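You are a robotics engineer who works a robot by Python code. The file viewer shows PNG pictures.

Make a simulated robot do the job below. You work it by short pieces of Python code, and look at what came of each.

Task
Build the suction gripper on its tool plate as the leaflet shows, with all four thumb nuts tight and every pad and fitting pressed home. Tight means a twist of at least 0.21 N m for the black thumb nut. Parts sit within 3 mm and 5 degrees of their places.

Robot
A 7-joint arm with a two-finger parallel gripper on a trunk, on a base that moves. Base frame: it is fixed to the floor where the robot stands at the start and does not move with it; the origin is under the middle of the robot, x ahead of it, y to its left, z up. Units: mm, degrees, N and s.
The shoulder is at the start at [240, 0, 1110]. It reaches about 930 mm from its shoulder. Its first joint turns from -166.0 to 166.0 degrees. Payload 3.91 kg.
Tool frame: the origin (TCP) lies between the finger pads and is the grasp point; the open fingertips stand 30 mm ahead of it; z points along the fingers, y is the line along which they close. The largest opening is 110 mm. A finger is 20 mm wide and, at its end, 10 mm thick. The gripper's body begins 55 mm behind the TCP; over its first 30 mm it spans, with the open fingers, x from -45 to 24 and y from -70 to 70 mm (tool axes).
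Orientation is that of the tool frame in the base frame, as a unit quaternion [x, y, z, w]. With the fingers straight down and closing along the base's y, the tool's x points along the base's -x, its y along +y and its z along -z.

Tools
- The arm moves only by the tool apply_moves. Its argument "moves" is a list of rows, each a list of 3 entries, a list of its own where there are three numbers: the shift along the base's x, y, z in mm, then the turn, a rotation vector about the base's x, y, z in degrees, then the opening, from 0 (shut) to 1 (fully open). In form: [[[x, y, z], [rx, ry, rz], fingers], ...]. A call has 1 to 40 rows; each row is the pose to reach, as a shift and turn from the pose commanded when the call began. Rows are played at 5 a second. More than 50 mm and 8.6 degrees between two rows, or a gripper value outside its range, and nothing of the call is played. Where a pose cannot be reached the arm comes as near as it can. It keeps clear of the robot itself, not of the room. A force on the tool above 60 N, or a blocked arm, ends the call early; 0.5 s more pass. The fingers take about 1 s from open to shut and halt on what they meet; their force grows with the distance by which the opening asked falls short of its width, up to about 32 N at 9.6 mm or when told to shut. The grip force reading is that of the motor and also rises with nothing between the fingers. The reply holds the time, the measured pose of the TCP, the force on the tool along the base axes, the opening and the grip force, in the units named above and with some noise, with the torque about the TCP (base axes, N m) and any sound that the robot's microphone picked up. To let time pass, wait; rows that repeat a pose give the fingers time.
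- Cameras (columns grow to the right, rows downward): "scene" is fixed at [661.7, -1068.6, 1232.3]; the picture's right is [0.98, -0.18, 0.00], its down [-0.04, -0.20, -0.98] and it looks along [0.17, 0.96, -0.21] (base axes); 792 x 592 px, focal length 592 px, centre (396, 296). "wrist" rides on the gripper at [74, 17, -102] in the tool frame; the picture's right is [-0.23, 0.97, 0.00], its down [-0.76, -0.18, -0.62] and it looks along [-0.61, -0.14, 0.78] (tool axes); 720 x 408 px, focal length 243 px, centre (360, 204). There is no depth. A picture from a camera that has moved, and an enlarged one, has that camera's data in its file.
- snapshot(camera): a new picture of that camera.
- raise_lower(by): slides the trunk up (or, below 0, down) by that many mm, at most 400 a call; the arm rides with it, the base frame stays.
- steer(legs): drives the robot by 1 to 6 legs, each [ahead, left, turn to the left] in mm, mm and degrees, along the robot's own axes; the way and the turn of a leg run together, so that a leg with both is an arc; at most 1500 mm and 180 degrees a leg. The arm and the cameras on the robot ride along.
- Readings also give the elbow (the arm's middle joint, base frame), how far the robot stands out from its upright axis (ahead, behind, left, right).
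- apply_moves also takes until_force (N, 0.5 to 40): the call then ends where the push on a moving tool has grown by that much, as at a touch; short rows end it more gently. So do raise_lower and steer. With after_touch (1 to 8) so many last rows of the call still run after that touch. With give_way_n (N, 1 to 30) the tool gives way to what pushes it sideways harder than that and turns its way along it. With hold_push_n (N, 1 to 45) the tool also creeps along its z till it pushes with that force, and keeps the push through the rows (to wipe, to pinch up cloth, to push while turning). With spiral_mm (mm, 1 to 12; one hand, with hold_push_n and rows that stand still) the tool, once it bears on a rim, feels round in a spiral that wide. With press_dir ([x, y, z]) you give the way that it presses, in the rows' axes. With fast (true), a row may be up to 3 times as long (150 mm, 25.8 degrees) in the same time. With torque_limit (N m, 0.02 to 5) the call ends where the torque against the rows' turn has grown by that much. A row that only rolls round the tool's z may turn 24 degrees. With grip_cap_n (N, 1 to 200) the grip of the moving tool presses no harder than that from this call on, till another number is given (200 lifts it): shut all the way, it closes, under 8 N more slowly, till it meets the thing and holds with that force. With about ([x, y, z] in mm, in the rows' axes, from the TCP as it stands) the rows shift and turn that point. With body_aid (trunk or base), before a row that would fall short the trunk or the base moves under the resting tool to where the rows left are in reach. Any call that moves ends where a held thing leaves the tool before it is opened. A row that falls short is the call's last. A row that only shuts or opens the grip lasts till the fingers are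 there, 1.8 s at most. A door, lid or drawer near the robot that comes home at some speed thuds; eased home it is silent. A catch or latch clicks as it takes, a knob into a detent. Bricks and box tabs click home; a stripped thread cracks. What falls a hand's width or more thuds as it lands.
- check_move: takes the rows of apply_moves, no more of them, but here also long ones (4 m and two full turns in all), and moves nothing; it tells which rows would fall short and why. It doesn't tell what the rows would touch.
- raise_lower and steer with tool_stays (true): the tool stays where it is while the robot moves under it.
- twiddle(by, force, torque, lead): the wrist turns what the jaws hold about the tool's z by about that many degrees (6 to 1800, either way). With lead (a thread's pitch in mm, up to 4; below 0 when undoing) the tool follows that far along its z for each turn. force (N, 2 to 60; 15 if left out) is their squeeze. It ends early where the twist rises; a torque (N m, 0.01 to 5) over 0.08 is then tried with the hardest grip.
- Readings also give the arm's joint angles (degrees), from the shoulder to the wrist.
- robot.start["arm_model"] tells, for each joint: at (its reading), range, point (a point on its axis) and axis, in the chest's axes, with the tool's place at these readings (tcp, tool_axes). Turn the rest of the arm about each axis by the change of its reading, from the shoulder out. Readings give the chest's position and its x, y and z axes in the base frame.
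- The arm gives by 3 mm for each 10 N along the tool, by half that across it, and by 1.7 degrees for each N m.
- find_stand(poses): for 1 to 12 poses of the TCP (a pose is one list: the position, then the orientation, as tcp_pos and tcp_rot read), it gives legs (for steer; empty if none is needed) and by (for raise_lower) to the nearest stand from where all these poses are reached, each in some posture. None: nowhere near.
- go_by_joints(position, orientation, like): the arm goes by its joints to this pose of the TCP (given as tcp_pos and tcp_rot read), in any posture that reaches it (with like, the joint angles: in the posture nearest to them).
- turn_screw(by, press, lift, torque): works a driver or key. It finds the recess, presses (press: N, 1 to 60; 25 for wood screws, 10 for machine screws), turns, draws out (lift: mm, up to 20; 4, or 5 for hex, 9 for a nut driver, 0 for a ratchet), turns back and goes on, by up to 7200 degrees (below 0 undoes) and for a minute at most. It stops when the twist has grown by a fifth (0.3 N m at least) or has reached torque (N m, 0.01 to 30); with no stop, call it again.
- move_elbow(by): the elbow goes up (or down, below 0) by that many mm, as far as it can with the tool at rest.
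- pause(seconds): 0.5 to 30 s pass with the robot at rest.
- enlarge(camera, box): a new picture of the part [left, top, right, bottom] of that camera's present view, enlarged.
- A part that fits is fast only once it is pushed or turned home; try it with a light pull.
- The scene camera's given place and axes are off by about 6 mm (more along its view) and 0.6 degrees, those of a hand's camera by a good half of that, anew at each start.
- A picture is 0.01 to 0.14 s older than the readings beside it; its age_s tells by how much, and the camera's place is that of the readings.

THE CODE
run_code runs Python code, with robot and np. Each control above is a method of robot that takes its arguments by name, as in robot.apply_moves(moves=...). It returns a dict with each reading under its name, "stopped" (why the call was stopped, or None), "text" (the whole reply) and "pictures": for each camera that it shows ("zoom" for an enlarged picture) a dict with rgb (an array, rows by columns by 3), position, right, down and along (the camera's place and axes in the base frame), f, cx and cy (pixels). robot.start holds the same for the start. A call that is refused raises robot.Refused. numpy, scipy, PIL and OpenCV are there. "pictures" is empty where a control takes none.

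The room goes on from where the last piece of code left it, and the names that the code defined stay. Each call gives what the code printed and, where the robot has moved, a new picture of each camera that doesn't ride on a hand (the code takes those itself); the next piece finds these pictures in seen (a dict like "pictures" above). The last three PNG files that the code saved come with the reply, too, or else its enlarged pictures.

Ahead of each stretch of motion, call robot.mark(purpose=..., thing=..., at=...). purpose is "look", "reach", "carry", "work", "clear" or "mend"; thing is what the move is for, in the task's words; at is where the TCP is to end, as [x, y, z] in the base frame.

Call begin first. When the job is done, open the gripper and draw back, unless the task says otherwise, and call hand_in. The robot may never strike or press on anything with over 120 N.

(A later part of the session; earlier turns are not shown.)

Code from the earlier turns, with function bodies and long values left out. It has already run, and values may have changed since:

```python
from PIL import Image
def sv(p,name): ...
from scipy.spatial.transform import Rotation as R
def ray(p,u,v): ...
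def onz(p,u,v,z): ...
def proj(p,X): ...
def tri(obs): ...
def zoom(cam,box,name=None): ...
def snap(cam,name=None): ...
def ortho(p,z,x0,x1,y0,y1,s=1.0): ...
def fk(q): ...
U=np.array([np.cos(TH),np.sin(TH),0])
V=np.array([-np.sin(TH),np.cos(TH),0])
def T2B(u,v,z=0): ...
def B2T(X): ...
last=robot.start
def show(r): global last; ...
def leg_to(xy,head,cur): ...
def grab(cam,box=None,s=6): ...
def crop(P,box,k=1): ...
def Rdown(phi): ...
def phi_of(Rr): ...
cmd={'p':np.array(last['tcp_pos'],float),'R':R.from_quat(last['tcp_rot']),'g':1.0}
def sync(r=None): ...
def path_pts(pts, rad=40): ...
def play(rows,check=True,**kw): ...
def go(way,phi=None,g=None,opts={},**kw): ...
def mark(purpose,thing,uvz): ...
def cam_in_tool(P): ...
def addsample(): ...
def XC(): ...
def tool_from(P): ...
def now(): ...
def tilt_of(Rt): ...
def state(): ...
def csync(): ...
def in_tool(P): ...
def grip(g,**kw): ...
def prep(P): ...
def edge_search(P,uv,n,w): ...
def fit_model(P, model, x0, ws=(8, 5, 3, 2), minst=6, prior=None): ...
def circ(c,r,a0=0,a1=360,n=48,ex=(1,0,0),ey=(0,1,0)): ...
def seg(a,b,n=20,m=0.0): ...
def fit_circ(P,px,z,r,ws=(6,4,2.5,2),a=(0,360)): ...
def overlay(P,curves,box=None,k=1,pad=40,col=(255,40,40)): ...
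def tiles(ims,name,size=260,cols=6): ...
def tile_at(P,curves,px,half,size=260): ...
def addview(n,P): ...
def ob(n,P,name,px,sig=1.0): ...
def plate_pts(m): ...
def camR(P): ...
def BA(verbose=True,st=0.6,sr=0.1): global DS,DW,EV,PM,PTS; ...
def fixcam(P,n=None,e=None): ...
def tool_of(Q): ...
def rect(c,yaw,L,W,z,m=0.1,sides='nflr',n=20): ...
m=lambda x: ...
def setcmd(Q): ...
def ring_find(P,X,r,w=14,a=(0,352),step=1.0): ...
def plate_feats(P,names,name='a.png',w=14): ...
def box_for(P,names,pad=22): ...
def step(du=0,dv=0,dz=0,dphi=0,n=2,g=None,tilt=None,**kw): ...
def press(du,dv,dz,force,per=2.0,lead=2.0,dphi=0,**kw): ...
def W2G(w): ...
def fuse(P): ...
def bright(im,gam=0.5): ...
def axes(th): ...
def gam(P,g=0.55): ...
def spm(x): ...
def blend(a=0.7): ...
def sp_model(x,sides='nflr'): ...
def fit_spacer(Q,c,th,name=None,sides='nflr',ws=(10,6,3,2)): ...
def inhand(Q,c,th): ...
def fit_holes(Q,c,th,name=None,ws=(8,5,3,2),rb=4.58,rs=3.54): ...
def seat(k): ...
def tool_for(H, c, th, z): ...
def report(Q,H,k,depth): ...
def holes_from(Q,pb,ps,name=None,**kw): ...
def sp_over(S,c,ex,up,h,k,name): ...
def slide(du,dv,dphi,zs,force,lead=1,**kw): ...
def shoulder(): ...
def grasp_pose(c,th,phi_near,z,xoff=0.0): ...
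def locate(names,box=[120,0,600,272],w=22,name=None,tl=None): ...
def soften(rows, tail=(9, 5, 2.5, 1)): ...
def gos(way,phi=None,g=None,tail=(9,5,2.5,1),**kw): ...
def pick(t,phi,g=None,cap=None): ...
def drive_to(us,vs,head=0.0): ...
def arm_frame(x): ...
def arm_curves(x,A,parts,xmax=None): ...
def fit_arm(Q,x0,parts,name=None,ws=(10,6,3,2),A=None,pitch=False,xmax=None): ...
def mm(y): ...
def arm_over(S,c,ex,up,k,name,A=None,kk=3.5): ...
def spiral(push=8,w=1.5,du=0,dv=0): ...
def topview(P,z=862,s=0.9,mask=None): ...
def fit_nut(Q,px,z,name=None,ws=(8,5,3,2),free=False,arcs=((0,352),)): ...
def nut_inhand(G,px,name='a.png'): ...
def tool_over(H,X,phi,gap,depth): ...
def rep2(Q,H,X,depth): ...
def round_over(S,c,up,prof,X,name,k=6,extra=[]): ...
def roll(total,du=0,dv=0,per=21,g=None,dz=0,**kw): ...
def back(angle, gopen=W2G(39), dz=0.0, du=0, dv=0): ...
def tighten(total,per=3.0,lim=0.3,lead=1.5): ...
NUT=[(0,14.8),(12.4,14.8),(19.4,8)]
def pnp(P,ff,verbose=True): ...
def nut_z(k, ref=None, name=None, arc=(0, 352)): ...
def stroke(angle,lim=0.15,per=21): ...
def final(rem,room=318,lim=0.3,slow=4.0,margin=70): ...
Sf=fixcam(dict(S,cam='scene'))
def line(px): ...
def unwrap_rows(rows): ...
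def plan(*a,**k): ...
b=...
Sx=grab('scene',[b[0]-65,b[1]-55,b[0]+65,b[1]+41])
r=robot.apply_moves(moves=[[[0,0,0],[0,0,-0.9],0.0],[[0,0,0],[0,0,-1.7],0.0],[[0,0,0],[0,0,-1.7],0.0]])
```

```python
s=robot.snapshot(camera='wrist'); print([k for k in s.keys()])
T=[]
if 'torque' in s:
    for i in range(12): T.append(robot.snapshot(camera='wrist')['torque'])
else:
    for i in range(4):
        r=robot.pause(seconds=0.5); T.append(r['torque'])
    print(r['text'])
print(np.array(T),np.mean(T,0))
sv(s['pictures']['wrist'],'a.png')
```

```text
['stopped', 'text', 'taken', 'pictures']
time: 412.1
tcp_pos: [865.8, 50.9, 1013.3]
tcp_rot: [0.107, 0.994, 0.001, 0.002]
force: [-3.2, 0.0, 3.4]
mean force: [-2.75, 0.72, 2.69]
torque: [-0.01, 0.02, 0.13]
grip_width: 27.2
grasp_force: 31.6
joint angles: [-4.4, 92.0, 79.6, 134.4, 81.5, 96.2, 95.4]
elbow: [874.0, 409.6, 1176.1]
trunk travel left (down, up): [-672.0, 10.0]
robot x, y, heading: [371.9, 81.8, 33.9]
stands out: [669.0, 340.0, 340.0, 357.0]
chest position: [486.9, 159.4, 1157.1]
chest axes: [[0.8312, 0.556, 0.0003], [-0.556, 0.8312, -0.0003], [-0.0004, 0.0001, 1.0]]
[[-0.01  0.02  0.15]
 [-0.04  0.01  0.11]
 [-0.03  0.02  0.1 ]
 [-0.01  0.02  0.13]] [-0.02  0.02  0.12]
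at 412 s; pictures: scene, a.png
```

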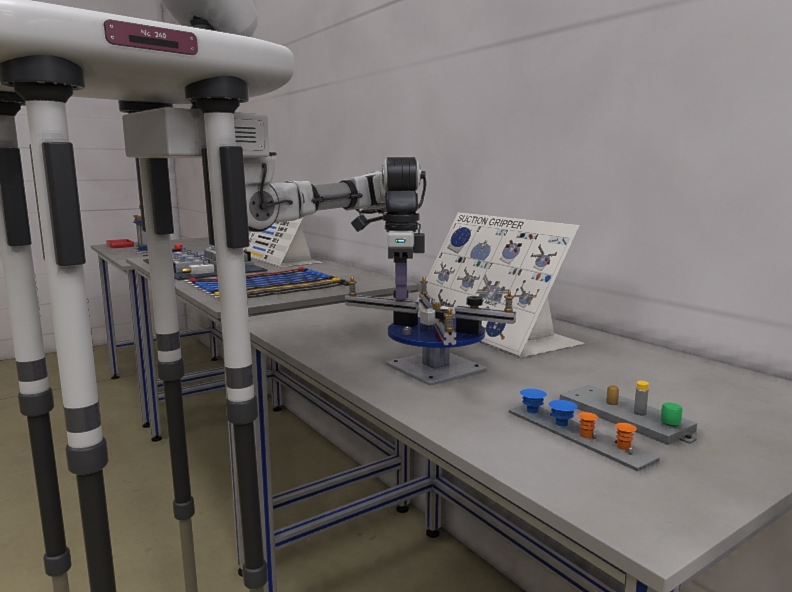

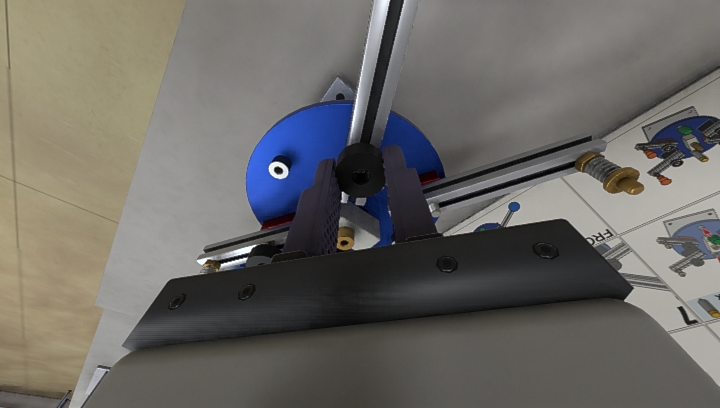

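```python
j0=last['joint angles'][6]; q0=R.from_quat(r['tcp_rot']); j0=r['joint angles'][6]
Ga=grab('wrist',[300,136,420,204])
rows=[[[0,0,0],[0,0,-2.0*i],0.0] for i in range(1,16)]
r=robot.apply_moves(moves=rows,torque_limit=0.23); show(r); sync(); print('turned',r['joint angles'][6]-j0, r.get('heard'))
Gb=grab('wrist',[300,136,420,204])
Image.fromarray(np.vstack([gam(Ga,0.45)['rgb'],gam(Gb,0.45)['rgb']])).resize((1080,1224)).save('a.png')
```

```text
t 413.5 stop stopped in row 3: the torque grew by the amount asked; the commanded pose is now the measured one tcp [ 865.7   50.8 1013.3] uvz [ -54.37   52.86 1013.3 ] F [-0.5, 0.2, 1.0] T [-0.01, -0.01, -0.12] w 27.2 gf 32.1 q [-4.4, 91.7, 79.5, 134.5, 81.6, 96.4, 100.3]
turned 4.8999999999999915 None
at 414 s; pictures: scene, a.png
```

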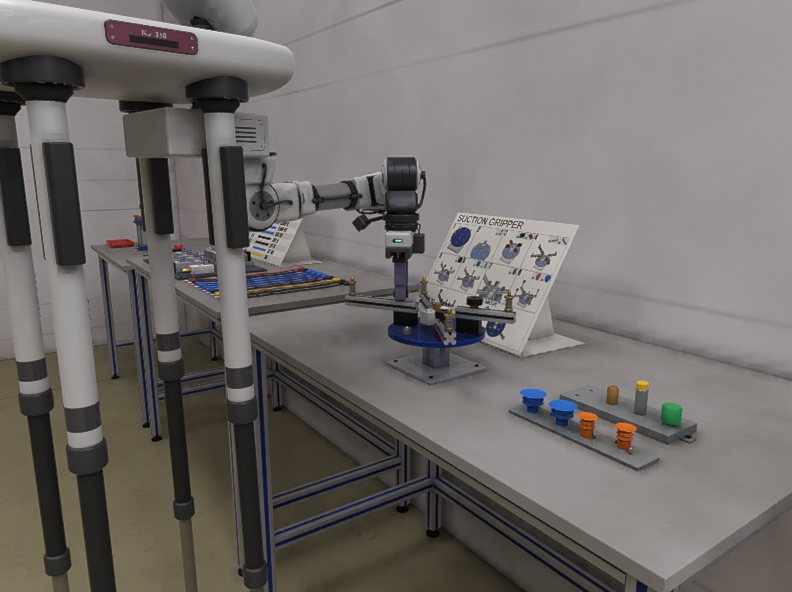

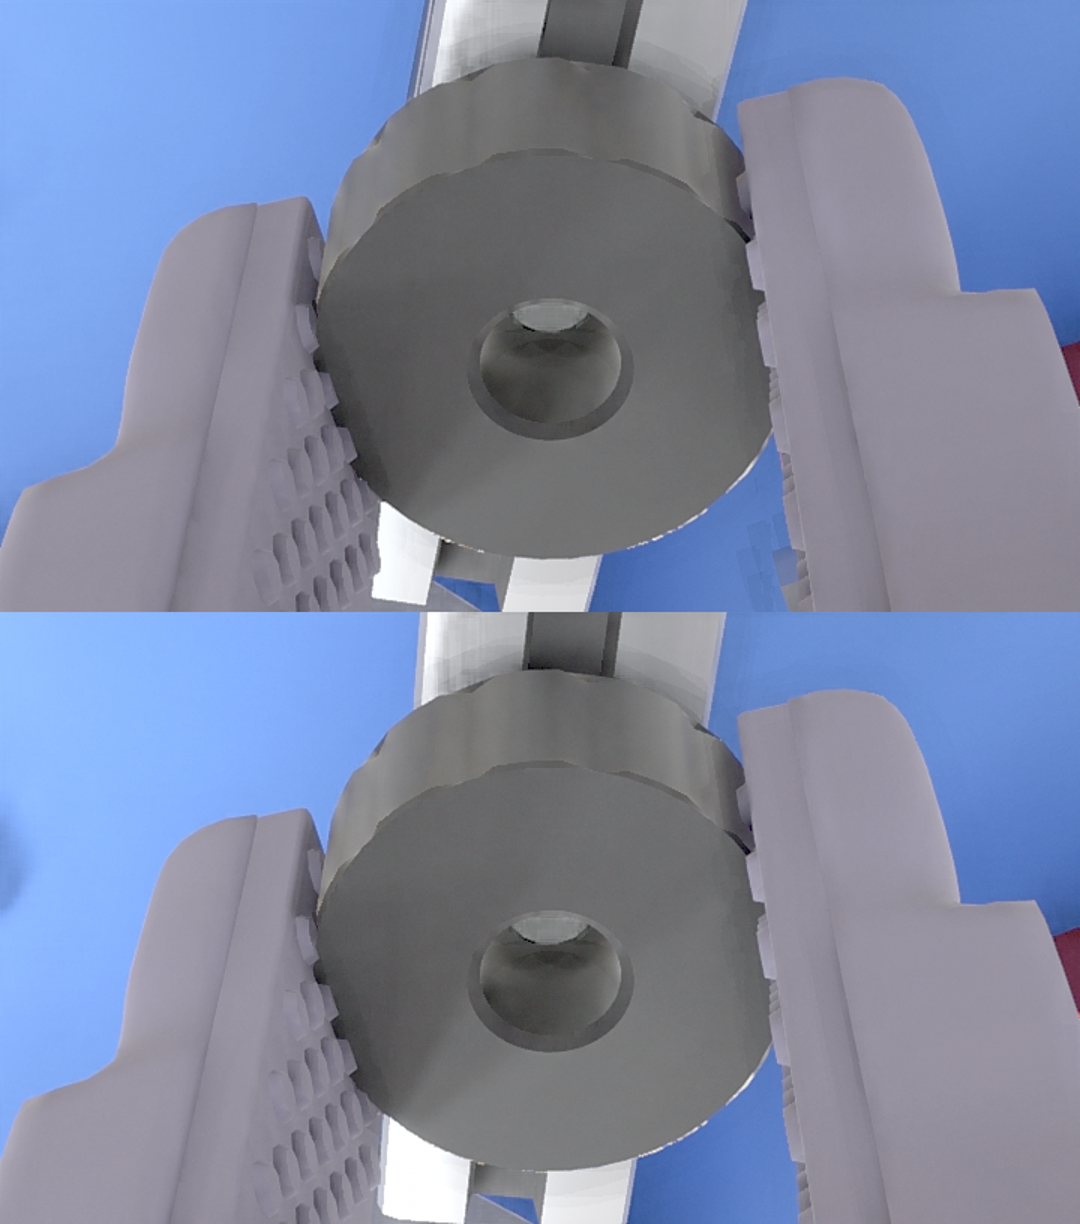

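```python
mark('clear','black thumb nut',(-54,53,1070))
grip(W2G(46)); sync(); blend()
mark('reach','black thumb nut',(410,449.5,885.5))
p0=B2T(cmd['p']); print(p0,phi_of(cmd['R']))
r=go([(p0[0],p0[1],1072),(10,190,1078),(130,462,1060),(370,462,990),(409.5,449.5,950)],phi=15,g=W2G(48),turn=(0.08,0.55),rad=70)
if r:
    addsample(); state(); print(B2T(last['elbow']))
    G51=grab('wrist',[240,68,480,272]); Q=fuse(G51); px=proj(Q,T2B(410,449.5,871.2)); X=fit_nut(Q,px,871.2,'a.png',ws=(14,8,5,3,2))
    W=G51['base']; Image.fromarray(W['rgb']).resize((1440,816),Image.LANCZOS).save('b.png')
    h=nut_z('NL',name='c.png')
```

```text
t 414.3 stop None tcp [ 865.7   50.8 1013.3] uvz [ -54.37   52.86 1013.3 ] F [0.7, -1.1, -0.4] T [-0.02, 0.0, -0.02] w 46.2 gf 0.1 q [-4.4, 91.8, 79.5, 134.5, 81.6, 96.4, 99.8]
[ -53.89   52.71 1013.25] -41.12325835977012
t 419.0 stop None tcp [1125.7  606.2  949.8] uvz [411.15 452.05 949.8 ] F [0.5, -0.2, 0.5] T [0.02, 0.03, 0.01] w 46.7 gf 0.0 q [-27.3, 89.7, 89.6, 51.8, 90.3, 90.2, 150.1]
 meas-cmd [ 0.46  3.01 -0.2 ] [-0.25  0.03 -0.04]
 est uvz [411.85 450.89 949.95] phi 14.83 tilt [-0.13 -0.15]
[  52.47  512.3  1156.7 ]
nut [411.76 450.42 871.2 ] {'med': 0.24887342460566292, 'inl': 0.7333333333333333}
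NL nut top over stud top 9.80
at 419 s; pictures: scene, a.png, b.png, c.png
```

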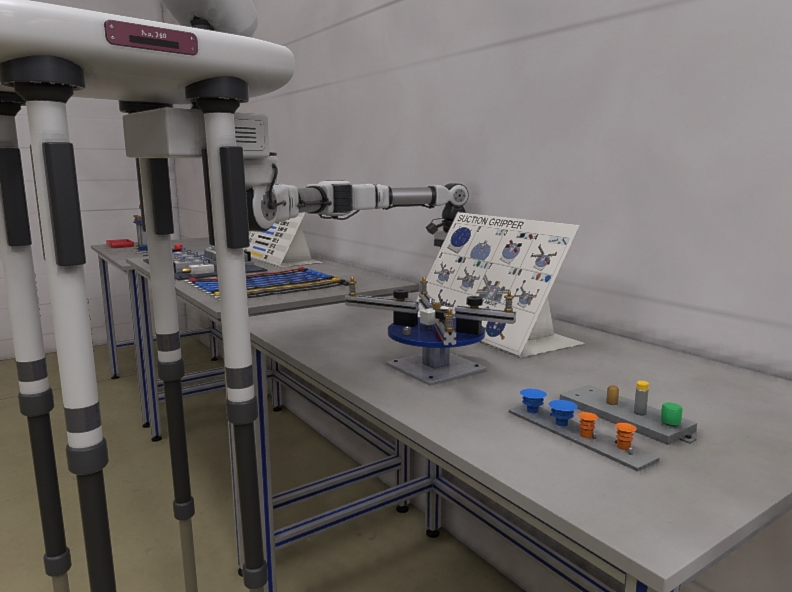

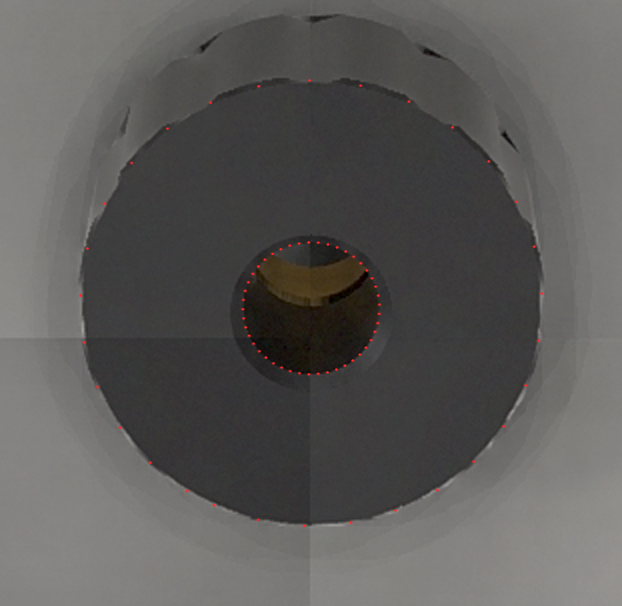

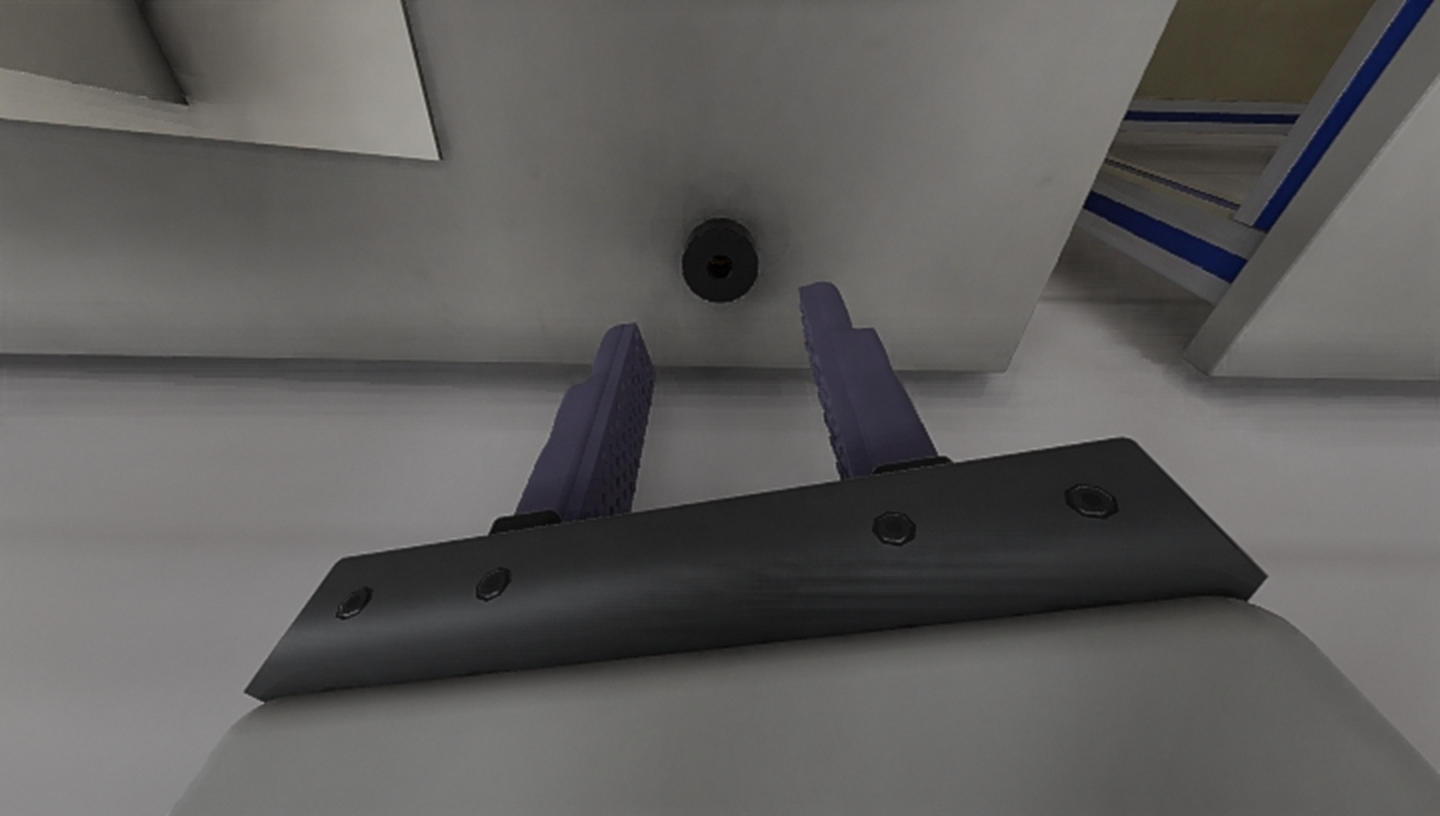

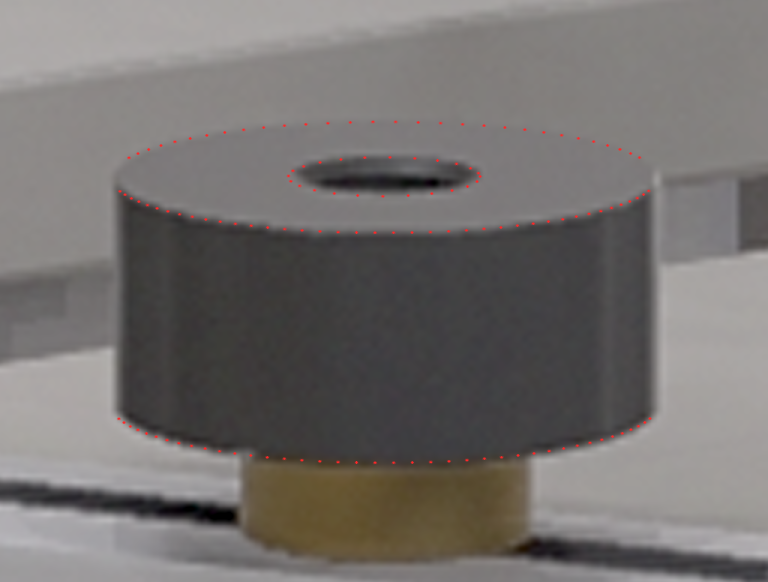

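```python
t=B2T(X); t[2]=885.5
G52=pick(t,15); sv(crop(G52,[0,0,1440,1224],0.6),'b.png')
H=nut_inhand(G52,(437/0.6,397/0.6),'a.png')
Qf=fuse(G52); p,Rt=tool_of(Qf); a=phi_of(Rt)+24.3
X=fit_nut(Qf,(437/0.6,397/0.6),871.2,None,arcs=((a-50,a+50),(a+125,a+235))); h2=Rt.inv().apply(X-p); print('fixed z',h2)
```

```text
6 rows
t 420.5 stop None tcp [1127.   603.2  887. ] uvz [411.1  448.79 887.  ] F [0.6, 0.4, 0.1] T [0.0, 0.02, -0.02] w 46.7 gf 0.0 q [-26.3, 84.9, 92.0, 50.0, 92.4, 85.1, 150.8]
 meas-cmd [ 0.07 -1.75  1.5 ] [-0.11 -0.04 -0.04]
t 421.7 stop None tcp [1126.9  603.3  887. ] uvz [411.05 448.92 887.  ] F [0.2, 0.6, 0.3] T [0.03, 0.0, 0.01] w 28.0 gf 32.0 q [-26.3, 84.9, 92.0, 50.0, 92.4, 85.1, 150.7]
 est uvz [412.96 448.36 886.8 ] phi 14.93 tilt [ 0.06 -0.2 ]
nut [407.59 448.5  878.59] {'med': 1.042813890227489, 'inl': 0.37142857142857144}
in hand [4.3  1.04 8.31]
nut [412.68 447.99 871.2 ] {'med': 1.2773972018462574, 'inl': 0.19047619047619047}
fixed z [-0.48 -0.74 15.7 ]
at 422 s; pictures: scene, b.png, a.png
```

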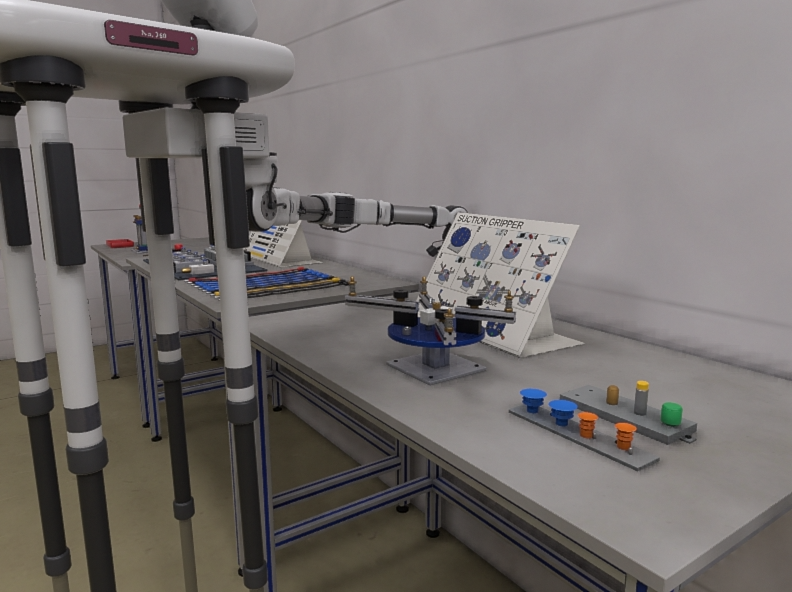

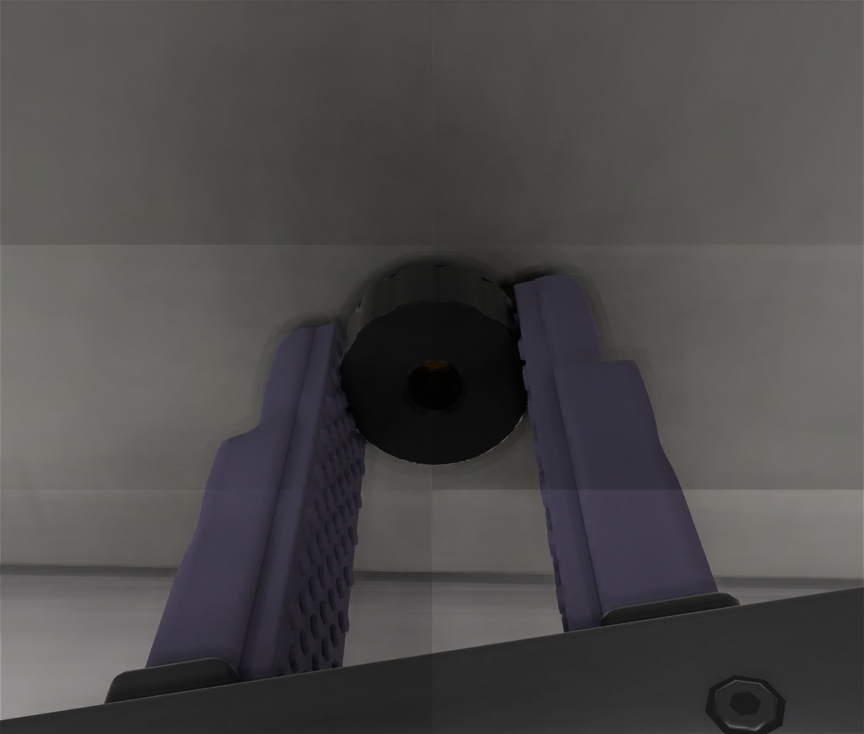

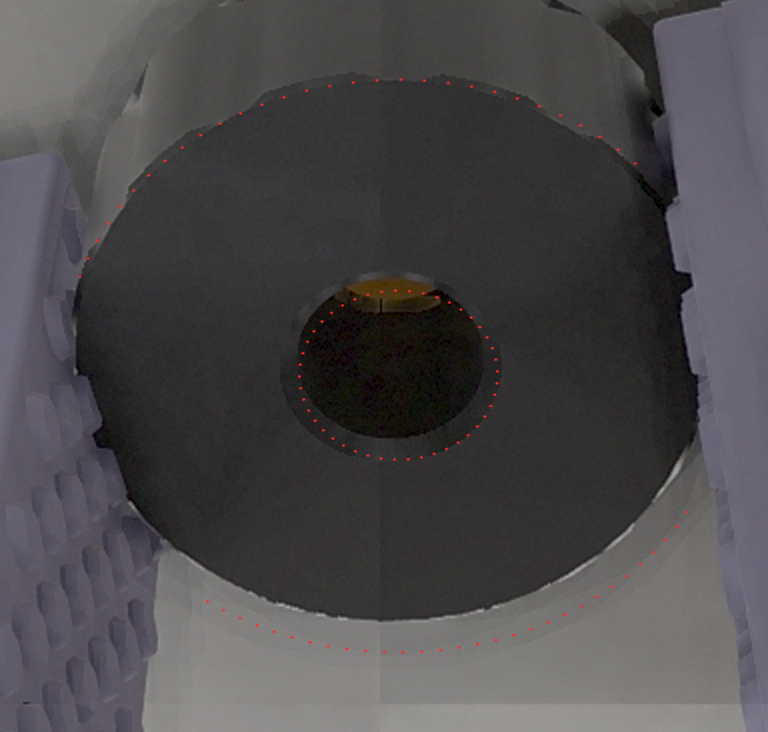

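```python
H=nut_inhand(G52,(435/0.6,385/0.6),'a.png')
X=fit_nut(Qf,(435/0.6,385/0.6),871.2,None,arcs=((a-50,a+50),(a+125,a+235))); h2=Rt.inv().apply(X-p); print('fixed z',h2)
hf=H['c'].copy()
if abs(hf[2]-h2[2])<2:
    # free fit runs about 1 mm deep: slide it along the line of sight
    H['c']=hf+np.array([0.59,0.12,-1.0]); print(H['c'])
    k='FL'; t=tool_over(H,PTS[k+'s'],233,5,19.4); print(t)
    mark('carry','black thumb nut',(t[0],t[1],t[2]-9))
    dphi=(233-phi_of(cmd['R']))%360
    rows=soften(plan([(409,452,930),(330,462,1030),(140,440,1075),(45,170,1080),(t[0],t[1],1070),t],phi=233,dphi=dphi,turn=(0.2,0.9),rad=60),(9,5,2.5,1,0.3)); print(len(rows))
    print(robot.check_move(moves=rows[:40])['text'])
    P_=np.array([B2T(cmd['p']+np.array(r_[0])) for r_ in rows]); print(np.c_[P_,[phi_of(cmd['R'])+r_[1][2] for r_ in rows]].round())
```

```text
nut [411.43 448.25 870.95] {'med': 0.22636201149917656, 'inl': 0.9428571428571428}
in hand [ 0.66 -0.17 15.95]
nut [411.28 448.25 871.2 ] {'med': 0.2838358667667069, 'inl': 0.9428571428571428}
fixed z [ 0.81 -0.13 15.7 ]
[ 1.25 -0.05 14.95]
[  20.31   52.94 1015.06]
44
every row is in reach
[[ 411.  451.  892.   15.]
 [ 409.  451.  911.   15.]
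 [ 402.  453.  931.   15.]
 [ 392.  454.  949.   15.]
 [ 381.  456.  965.   15.]
 [ 368.  457.  982.   15.]
 [ 355.  459.  997.   15.]
 [ 339.  459. 1011.   15.]
 [ 322.  459. 1023.   19.]
 [ 304.  458. 1033.   28.]
 [ 285.  457. 1040.   36.]
 [ 265.  454. 1045.   44.]
 [ 245.  452. 1050.   52.]
 [ 225.  450. 1055.   60.]
 [ 205.  448. 1060.   68.]
 [ 185.  444. 1064.   76.]
 [ 166.  438. 1068.   84.]
 [ 149.  427. 1072.   92.]
 [ 135.  412. 1074.  100.]
 [ 124.  394. 1076.  108.]
 [ 117.  375. 1076.  117.]
 [ 110.  355. 1077.  125.]
 [ 103.  336. 1077.  133.]
 [  97.  316. 1077.  141.]
 [  90.  297. 1078.  149.]
 [  83.  277. 1078.  157.]
 [  76.  258. 1078.  165.]
 [  69.  238. 1079.  173.]
 [  62.  219. 1079.  181.]
 [  56.  199. 1079.  189.]
 [  50.  180. 1079.  197.]
 [  44.  160. 1078.  205.]
 [  39.  140. 1077.  214.]
 [  34.  120. 1076.  222.]
 [  30.   99. 1074.  230.]
 [  26.   80. 1069.  233.]
 [  22.   62. 1059.  233.]
 [  20.   53. 1041.  233.]
 [  20.   53. 1024.  233.]
 [  20.   53. 1020.  233.]
 [  20.   53. 1018.  233.]
 [  20.   53. 1016.  233.]
 [  20.   53. 1015.  233.]
 [  20.   53. 1015.  233.]]
at 422 s; pictures: scene, a.png
```

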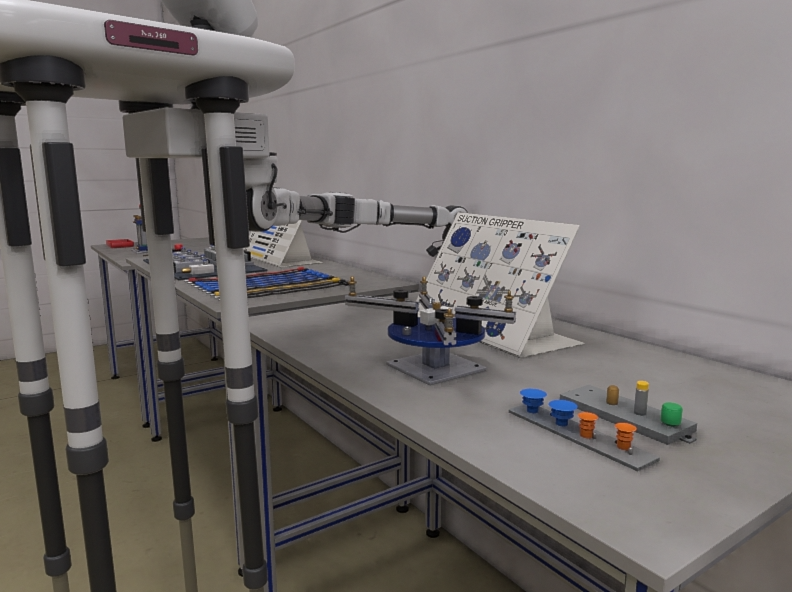

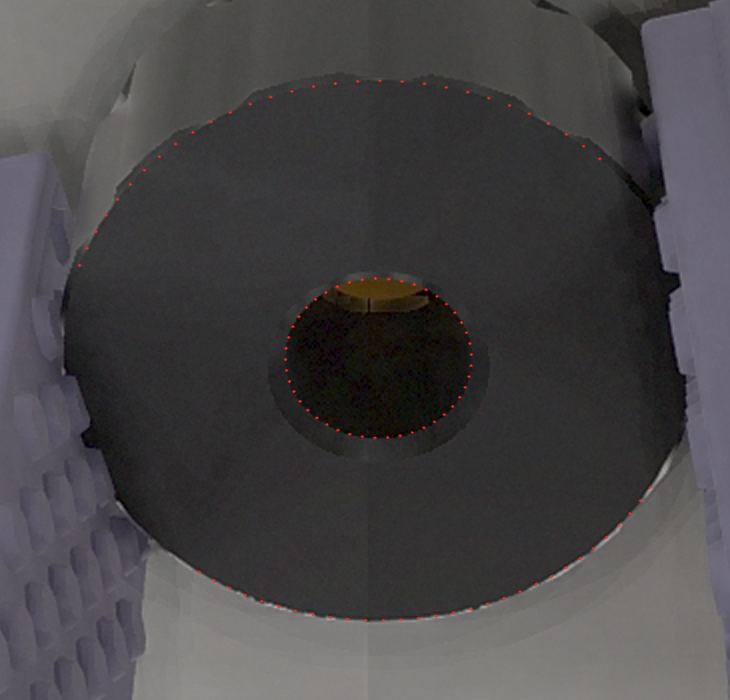

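```python
H['c']=(H['c']+h2)/2; t=tool_over(H,PTS[k+'s'],233,5,19.4); print(H['c'],t)
def hand_pts():
    o=[]
    for x in (-24,24):
        for y in (-70,70):
            for z_ in (55,85): o.append((x,y,-z_))
    for y in (-35,35):
        for z_ in (55,130): o.append((-45,y,-z_))
    for x in (60,98):
        for y in (-5,42):
            for z_ in (92,135): o.append((x,y,-z_))
    for a_ in range(0,360,45): o+= [(45*np.cos(np.radians(a_)),45*np.sin(np.radians(a_)),-z_) for z_ in (130,200)]
    return np.array(o,float)
HP=hand_pts()
fl,fr,tl_,tr_=np.array([188,357,854.]),np.array([165,-62,854.]),np.array([343,347,1117.]),np.array([322,-66,1117.])
LP=np.array([(fl*(1-a_)+fr*a_)*(1-b_)+(tl_*(1-a_)+tr_*a_)*b_ for a_ in np.linspace(0,1,60) for b_ in np.linspace(0,1,50)])
from scipy.spatial import cKDTree
LT=cKDTree(LP)
def leaf_clear(rows):
    out=[]
    for r_ in rows:
        Rr=R.from_rotvec(r_[1],degrees=True)*cmd['R']; X_=np.array([B2T(x) for x in cmd['p']+np.array(r_[0])+Rr.apply(HP)]); out.append(LT.query(X_)[0].min())
    return np.round(out)
rows=soften(plan([(409,452,930),(330,464,1035),(140,440,1075),(45,170,1080),(t[0],t[1],1070),t],phi=233,dphi=dphi,turn=(0.13,0.93),rad=60),(9,4,1.5,0.3)); print(len(rows),leaf_clear(rows))
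if len(rows)<=40 and leaf_clear(rows).min()>15:
    mark('carry','black thumb nut',(t[0],t[1],t[2]-10.5))
    r=play(rows)
    if r:
        G53,Q=locate(['sG','sY','sB','NLp','NRp','FRp'],name='b.png')
        e,c,up=rep2(Q,H,PTS[k+'s'],19.4)
        b=proj(Sf,PTS[k+'s']); Sx=grab('scene',[b[0]-65,b[1]-55,b[0]+65,b[1]+41]); round_over(gam(Sx),c,up,NUT,PTS[k+'s'],'c.png')
```

```text
[ 1.03 -0.09 15.33] [  20.48   53.09 1015.44]
38 [ 74.  73.  74.  76.  61.  52.  46.  45.  47.  51.  59.  71.  86. 103.
 119. 131. 140. 145. 150. 158. 164. 164. 167. 171. 177. 178. 181. 184.
 188. 194. 200. 201. 194. 183. 181. 180. 179. 179.]
t 429.5 stop None tcp [ 935.2   81.8 1017. ] uvz [  21.73   52.51 1017.  ] F [-0.2, 0.6, -1.4] T [0.03, 0.01, 0.0] w 28.0 gf 32.1 q [-10.4, 107.1, 88.1, 125.5, 74.8, 81.4, -157.6]
 meas-cmd [ 1.39 -0.01  1.56] [-0.32  0.04 -0.12]
sG [-0.78  3.93] 3.94 0.07 1.0
sY [-3.64  4.95] 3.95 0.09 1.0
sB [-3.06  2.91] 3.94 0.16 0.76
NLp [ 21.04 -16.44] 1.68 0.78 0.42
NRp [20.  3.] 1.7 9 0.0
FRp [-24.06 -21.31] 1.7 0.59 0.27
pnp e [ 0.37 -0.35 -0.61  0.05 -0.03  0.01] res {'sG': [-0.5, -2.2], 'sY': [-0.4, -0.0], 'sB': [1.0, 1.0]}
tool [  20.8    52.68 1016.17] phi -127.06 tilt [-0.16 -0.24] | need du,dv [-0.23  0.56] gap 5.7 | meas-cmd [ 0.33 -0.41  0.73]
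at 430 s; pictures: scene, b.png, c.png
```

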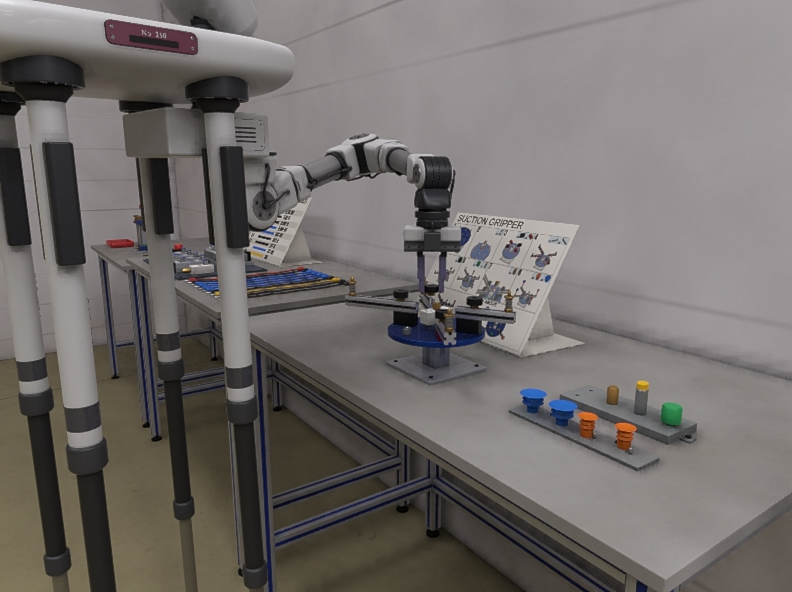

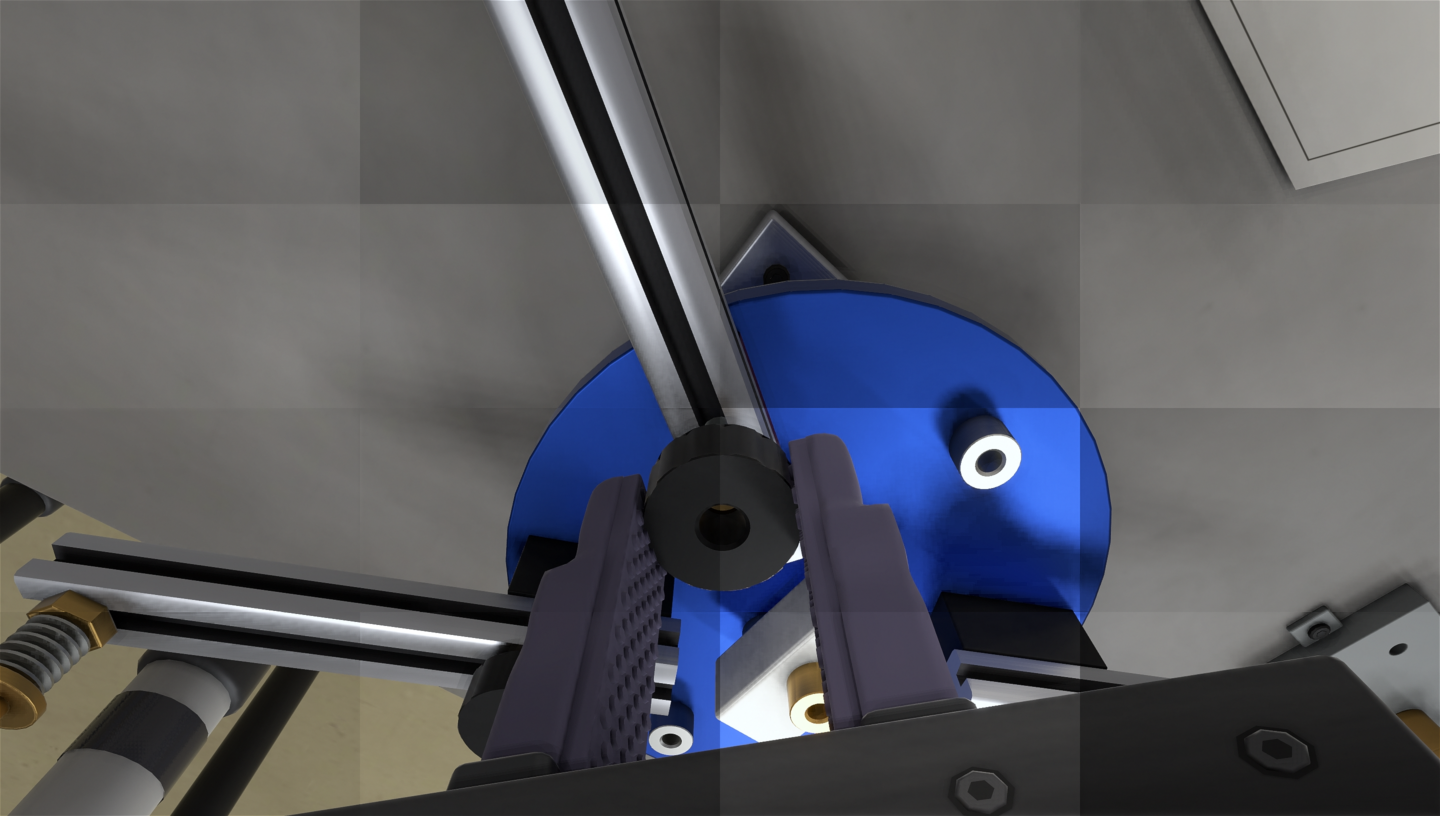

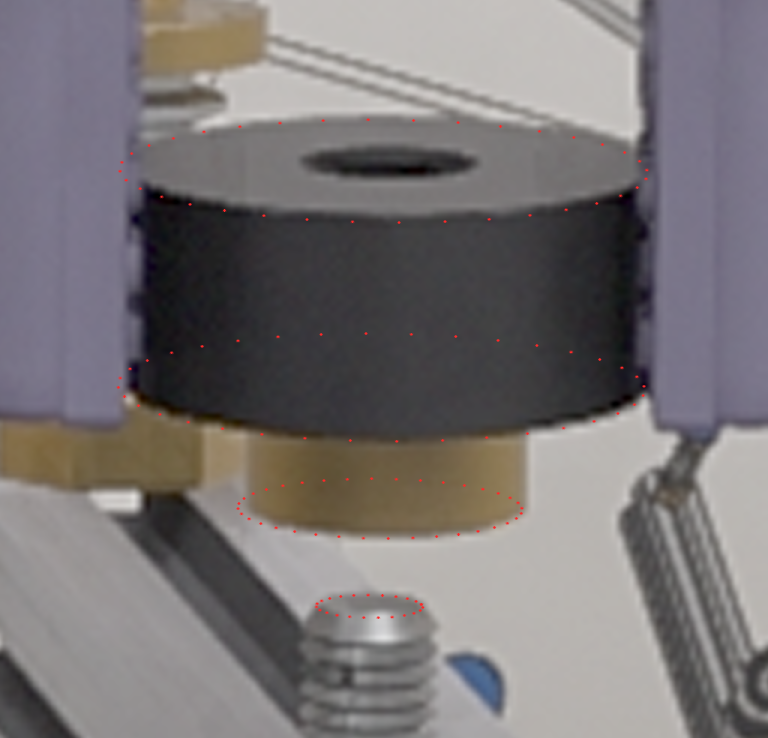

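```python
H['c']=H['c']+np.array([0.15,0.03,-0.25])
r=slide(-0.55,0.56,0,list(np.arange(1.5,16.6,1.5)),4)
Sx=grab('scene',[b[0]-65,b[1]-55,b[0]+65,b[1]+41]); sv(gam(Sx),'a.png'); state(); h=nut_z('FL',name='b.png')
```

```text
t 431.9 stop stopped in row 9: the force on the tool changed by as much as was asked; the commanded pose now lies on the row's line, as far along as the tool got tcp [ 934.    81.3 1005.7] uvz [  20.43   52.55 1005.7 ] F [0.7, 0.1, 0.4] T [0.05, 0.01, 0.02] w 27.8 gf 31.5 q [-10.2, 106.6, 89.5, 125.9, 76.1, 80.5, -158.0]

 est uvz [  20.13   51.8  1004.69] phi -127.10 tilt [-0.14 -0.23]
FL nut top over stud top 14.65
at 432 s; pictures: scene, a.png, b.png
```

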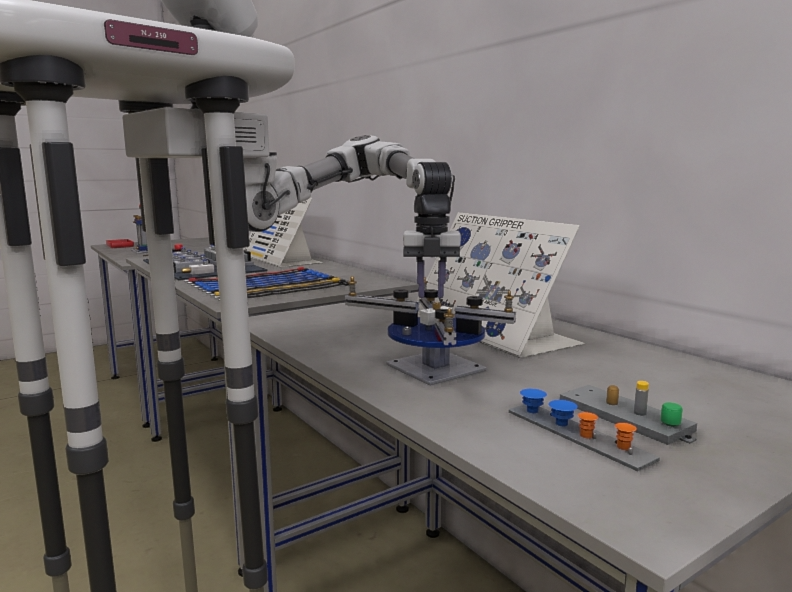

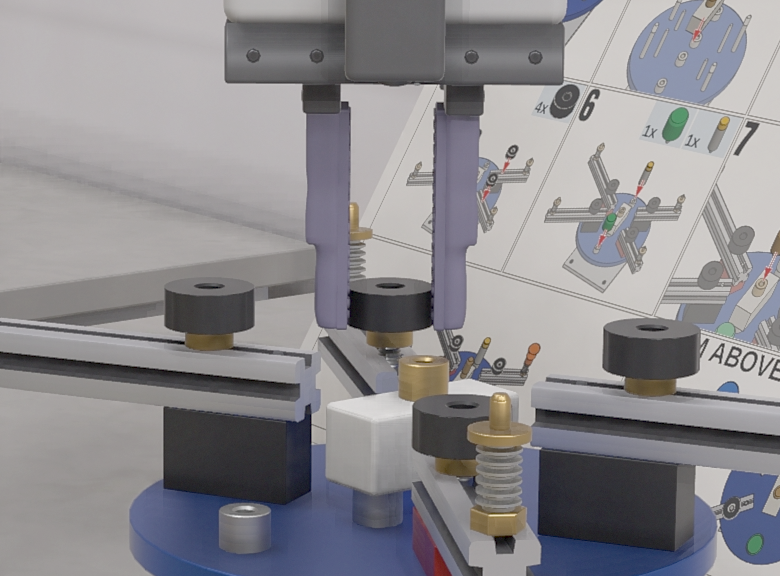

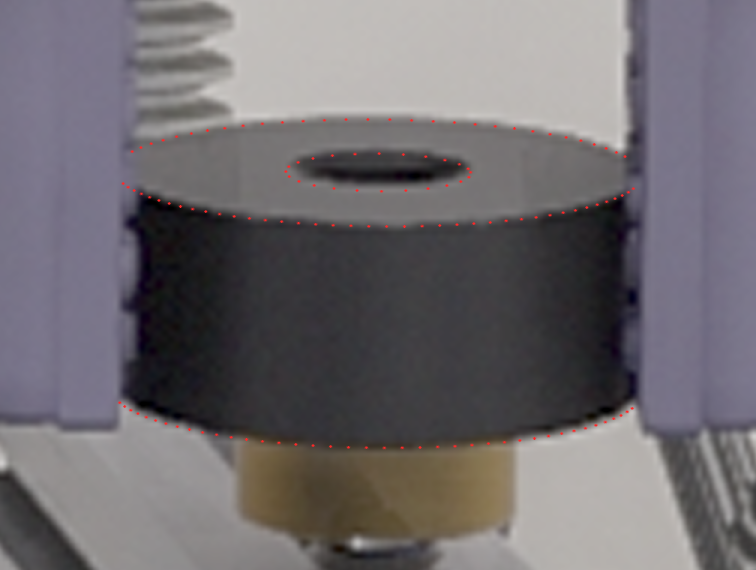

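```python
mark('work','black thumb nut',(21,54,1000))
off=cmd['R'].apply([1.1,-0.05,0]); print(off)
try:
    r=roll(322,hold_push_n=5,torque_limit=0.18,about=[float(x) for x in off]); print(r['text'].split('time:')[0])
    h=nut_z('FL',name='a.png'); state(); print(B2T(last['elbow']))
except robot.Refused as ex_: print('refused',ex_)
```

```text
[ 0.2   1.08 -0.  ]
t 435.8 stop None tcp [ 934.5   80.5 1003.3] uvz [  20.56   51.61 1003.3 ] F [3.1, -0.8, 2.5] T [0.05, -0.01, 0.05] w 26.9 gf 31.8 q [-9.0, 90.7, 81.7, 125.8, 84.5, 96.1, 161.2]
None [10.0, -340.0]

FL nut top over stud top 13.55
 est uvz [  20.49   53.34 1004.81] phi -88.94 tilt [ 0.01 -0.2 ]
[  97.69  403.22 1165.8 ]
at 436 s; pictures: scene, a.png
```

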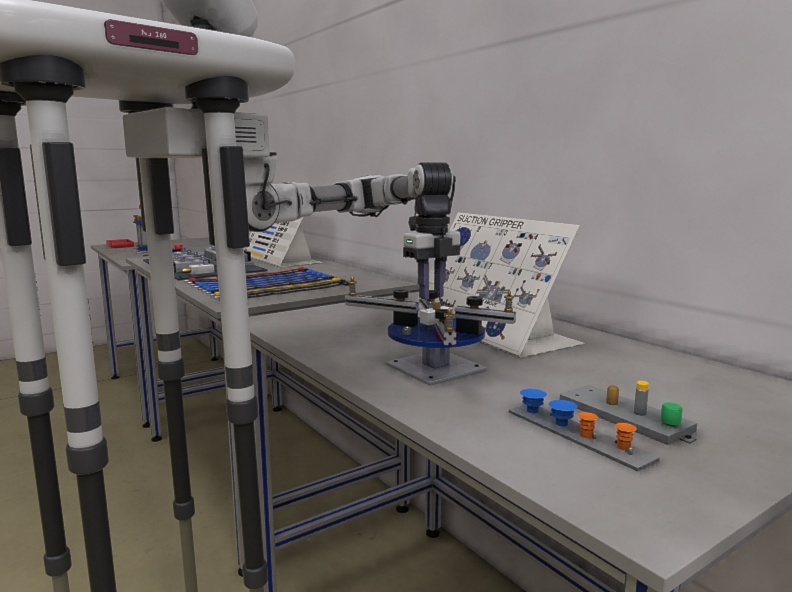

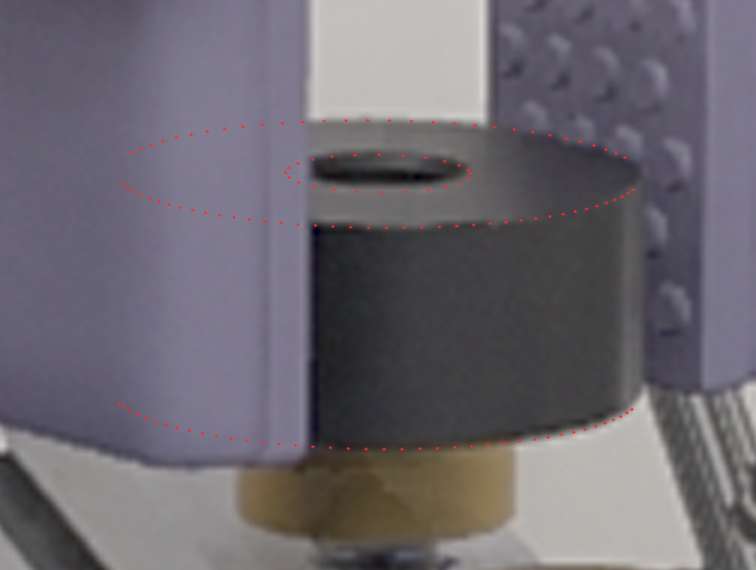

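```python
G=grab('wrist',[240,68,480,272]); Hn=nut_inhand(G,(435/0.6,385/0.6),'b.png'); hh=Hn['c']+0.8*np.array([0.59,0.12,-1.0]); o=cmd['R'].apply([hh[0],hh[1],0]); print(hh,o@U,o@V)
if np.linalg.norm(o)<2.5:
    back(322,dz=0.4,du=o@U,dv=o@V); r=stroke(324); h=nut_z('FL')
    if r['stopped'] is None and h<13:
        back(324); r=stroke(324); h=nut_z('FL',name='a.png')
    state()
```

```text
nut [ 20.42  53.4  988.44] {'med': 0.27091269583726885, 'inl': 0.8952380952380953}
in hand [ 0.99 -0.09 15.61]
[ 1.46  0.   14.81] -0.024839738932107194 1.4574002767273164
t 440.5 stop None tcp [ 933.6   81.2 1001.7] uvz [  20.03   52.62 1001.7 ] F [0.3, -0.4, -0.7] T [-0.02, -0.02, -0.02] w 27.5 gf 32.6 q [-10.2, 108.7, 90.8, 126.0, 75.1, 78.4, -157.8]
t 444.5 stop None tcp [ 933.6   82.7 1001.7] uvz [  20.65   53.99 1001.7 ] F [2.9, -1.2, -0.1] T [0.09, -0.02, 0.04] w 27.2 gf 31.7 q [-8.9, 88.9, 81.4, 126.2, 86.1, 97.4, 163.4]
None [10.0, -340.0]
FL nut top over stud top 12.50
t 449.2 stop None tcp [ 933.2   83.1 1001.6] uvz [  20.45   54.52 1001.6 ] F [0.0, -0.4, 0.0] T [0.0, 0.01, 0.01] w 28.2 gf 32.2 q [-10.2, 107.6, 90.9, 126.0, 76.1, 78.9, -157.9]
t 453.1 stop None tcp [ 932.8   83.  1001.2] uvz [  20.04   54.59 1001.2 ] F [3.0, -0.2, -0.5] T [-0.03, -0.04, 0.0] w 28.1 gf 32.1 q [-9.1, 90.0, 81.4, 126.1, 85.1, 96.7, 163.2]
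None [10.0, -340.0]
FL nut top over stud top 11.40
 est uvz [  20.93   53.48 1000.48] phi -91.13 tilt [ 0.07 -0.19]
at 453 s; pictures: scene, b.png, a.png
```

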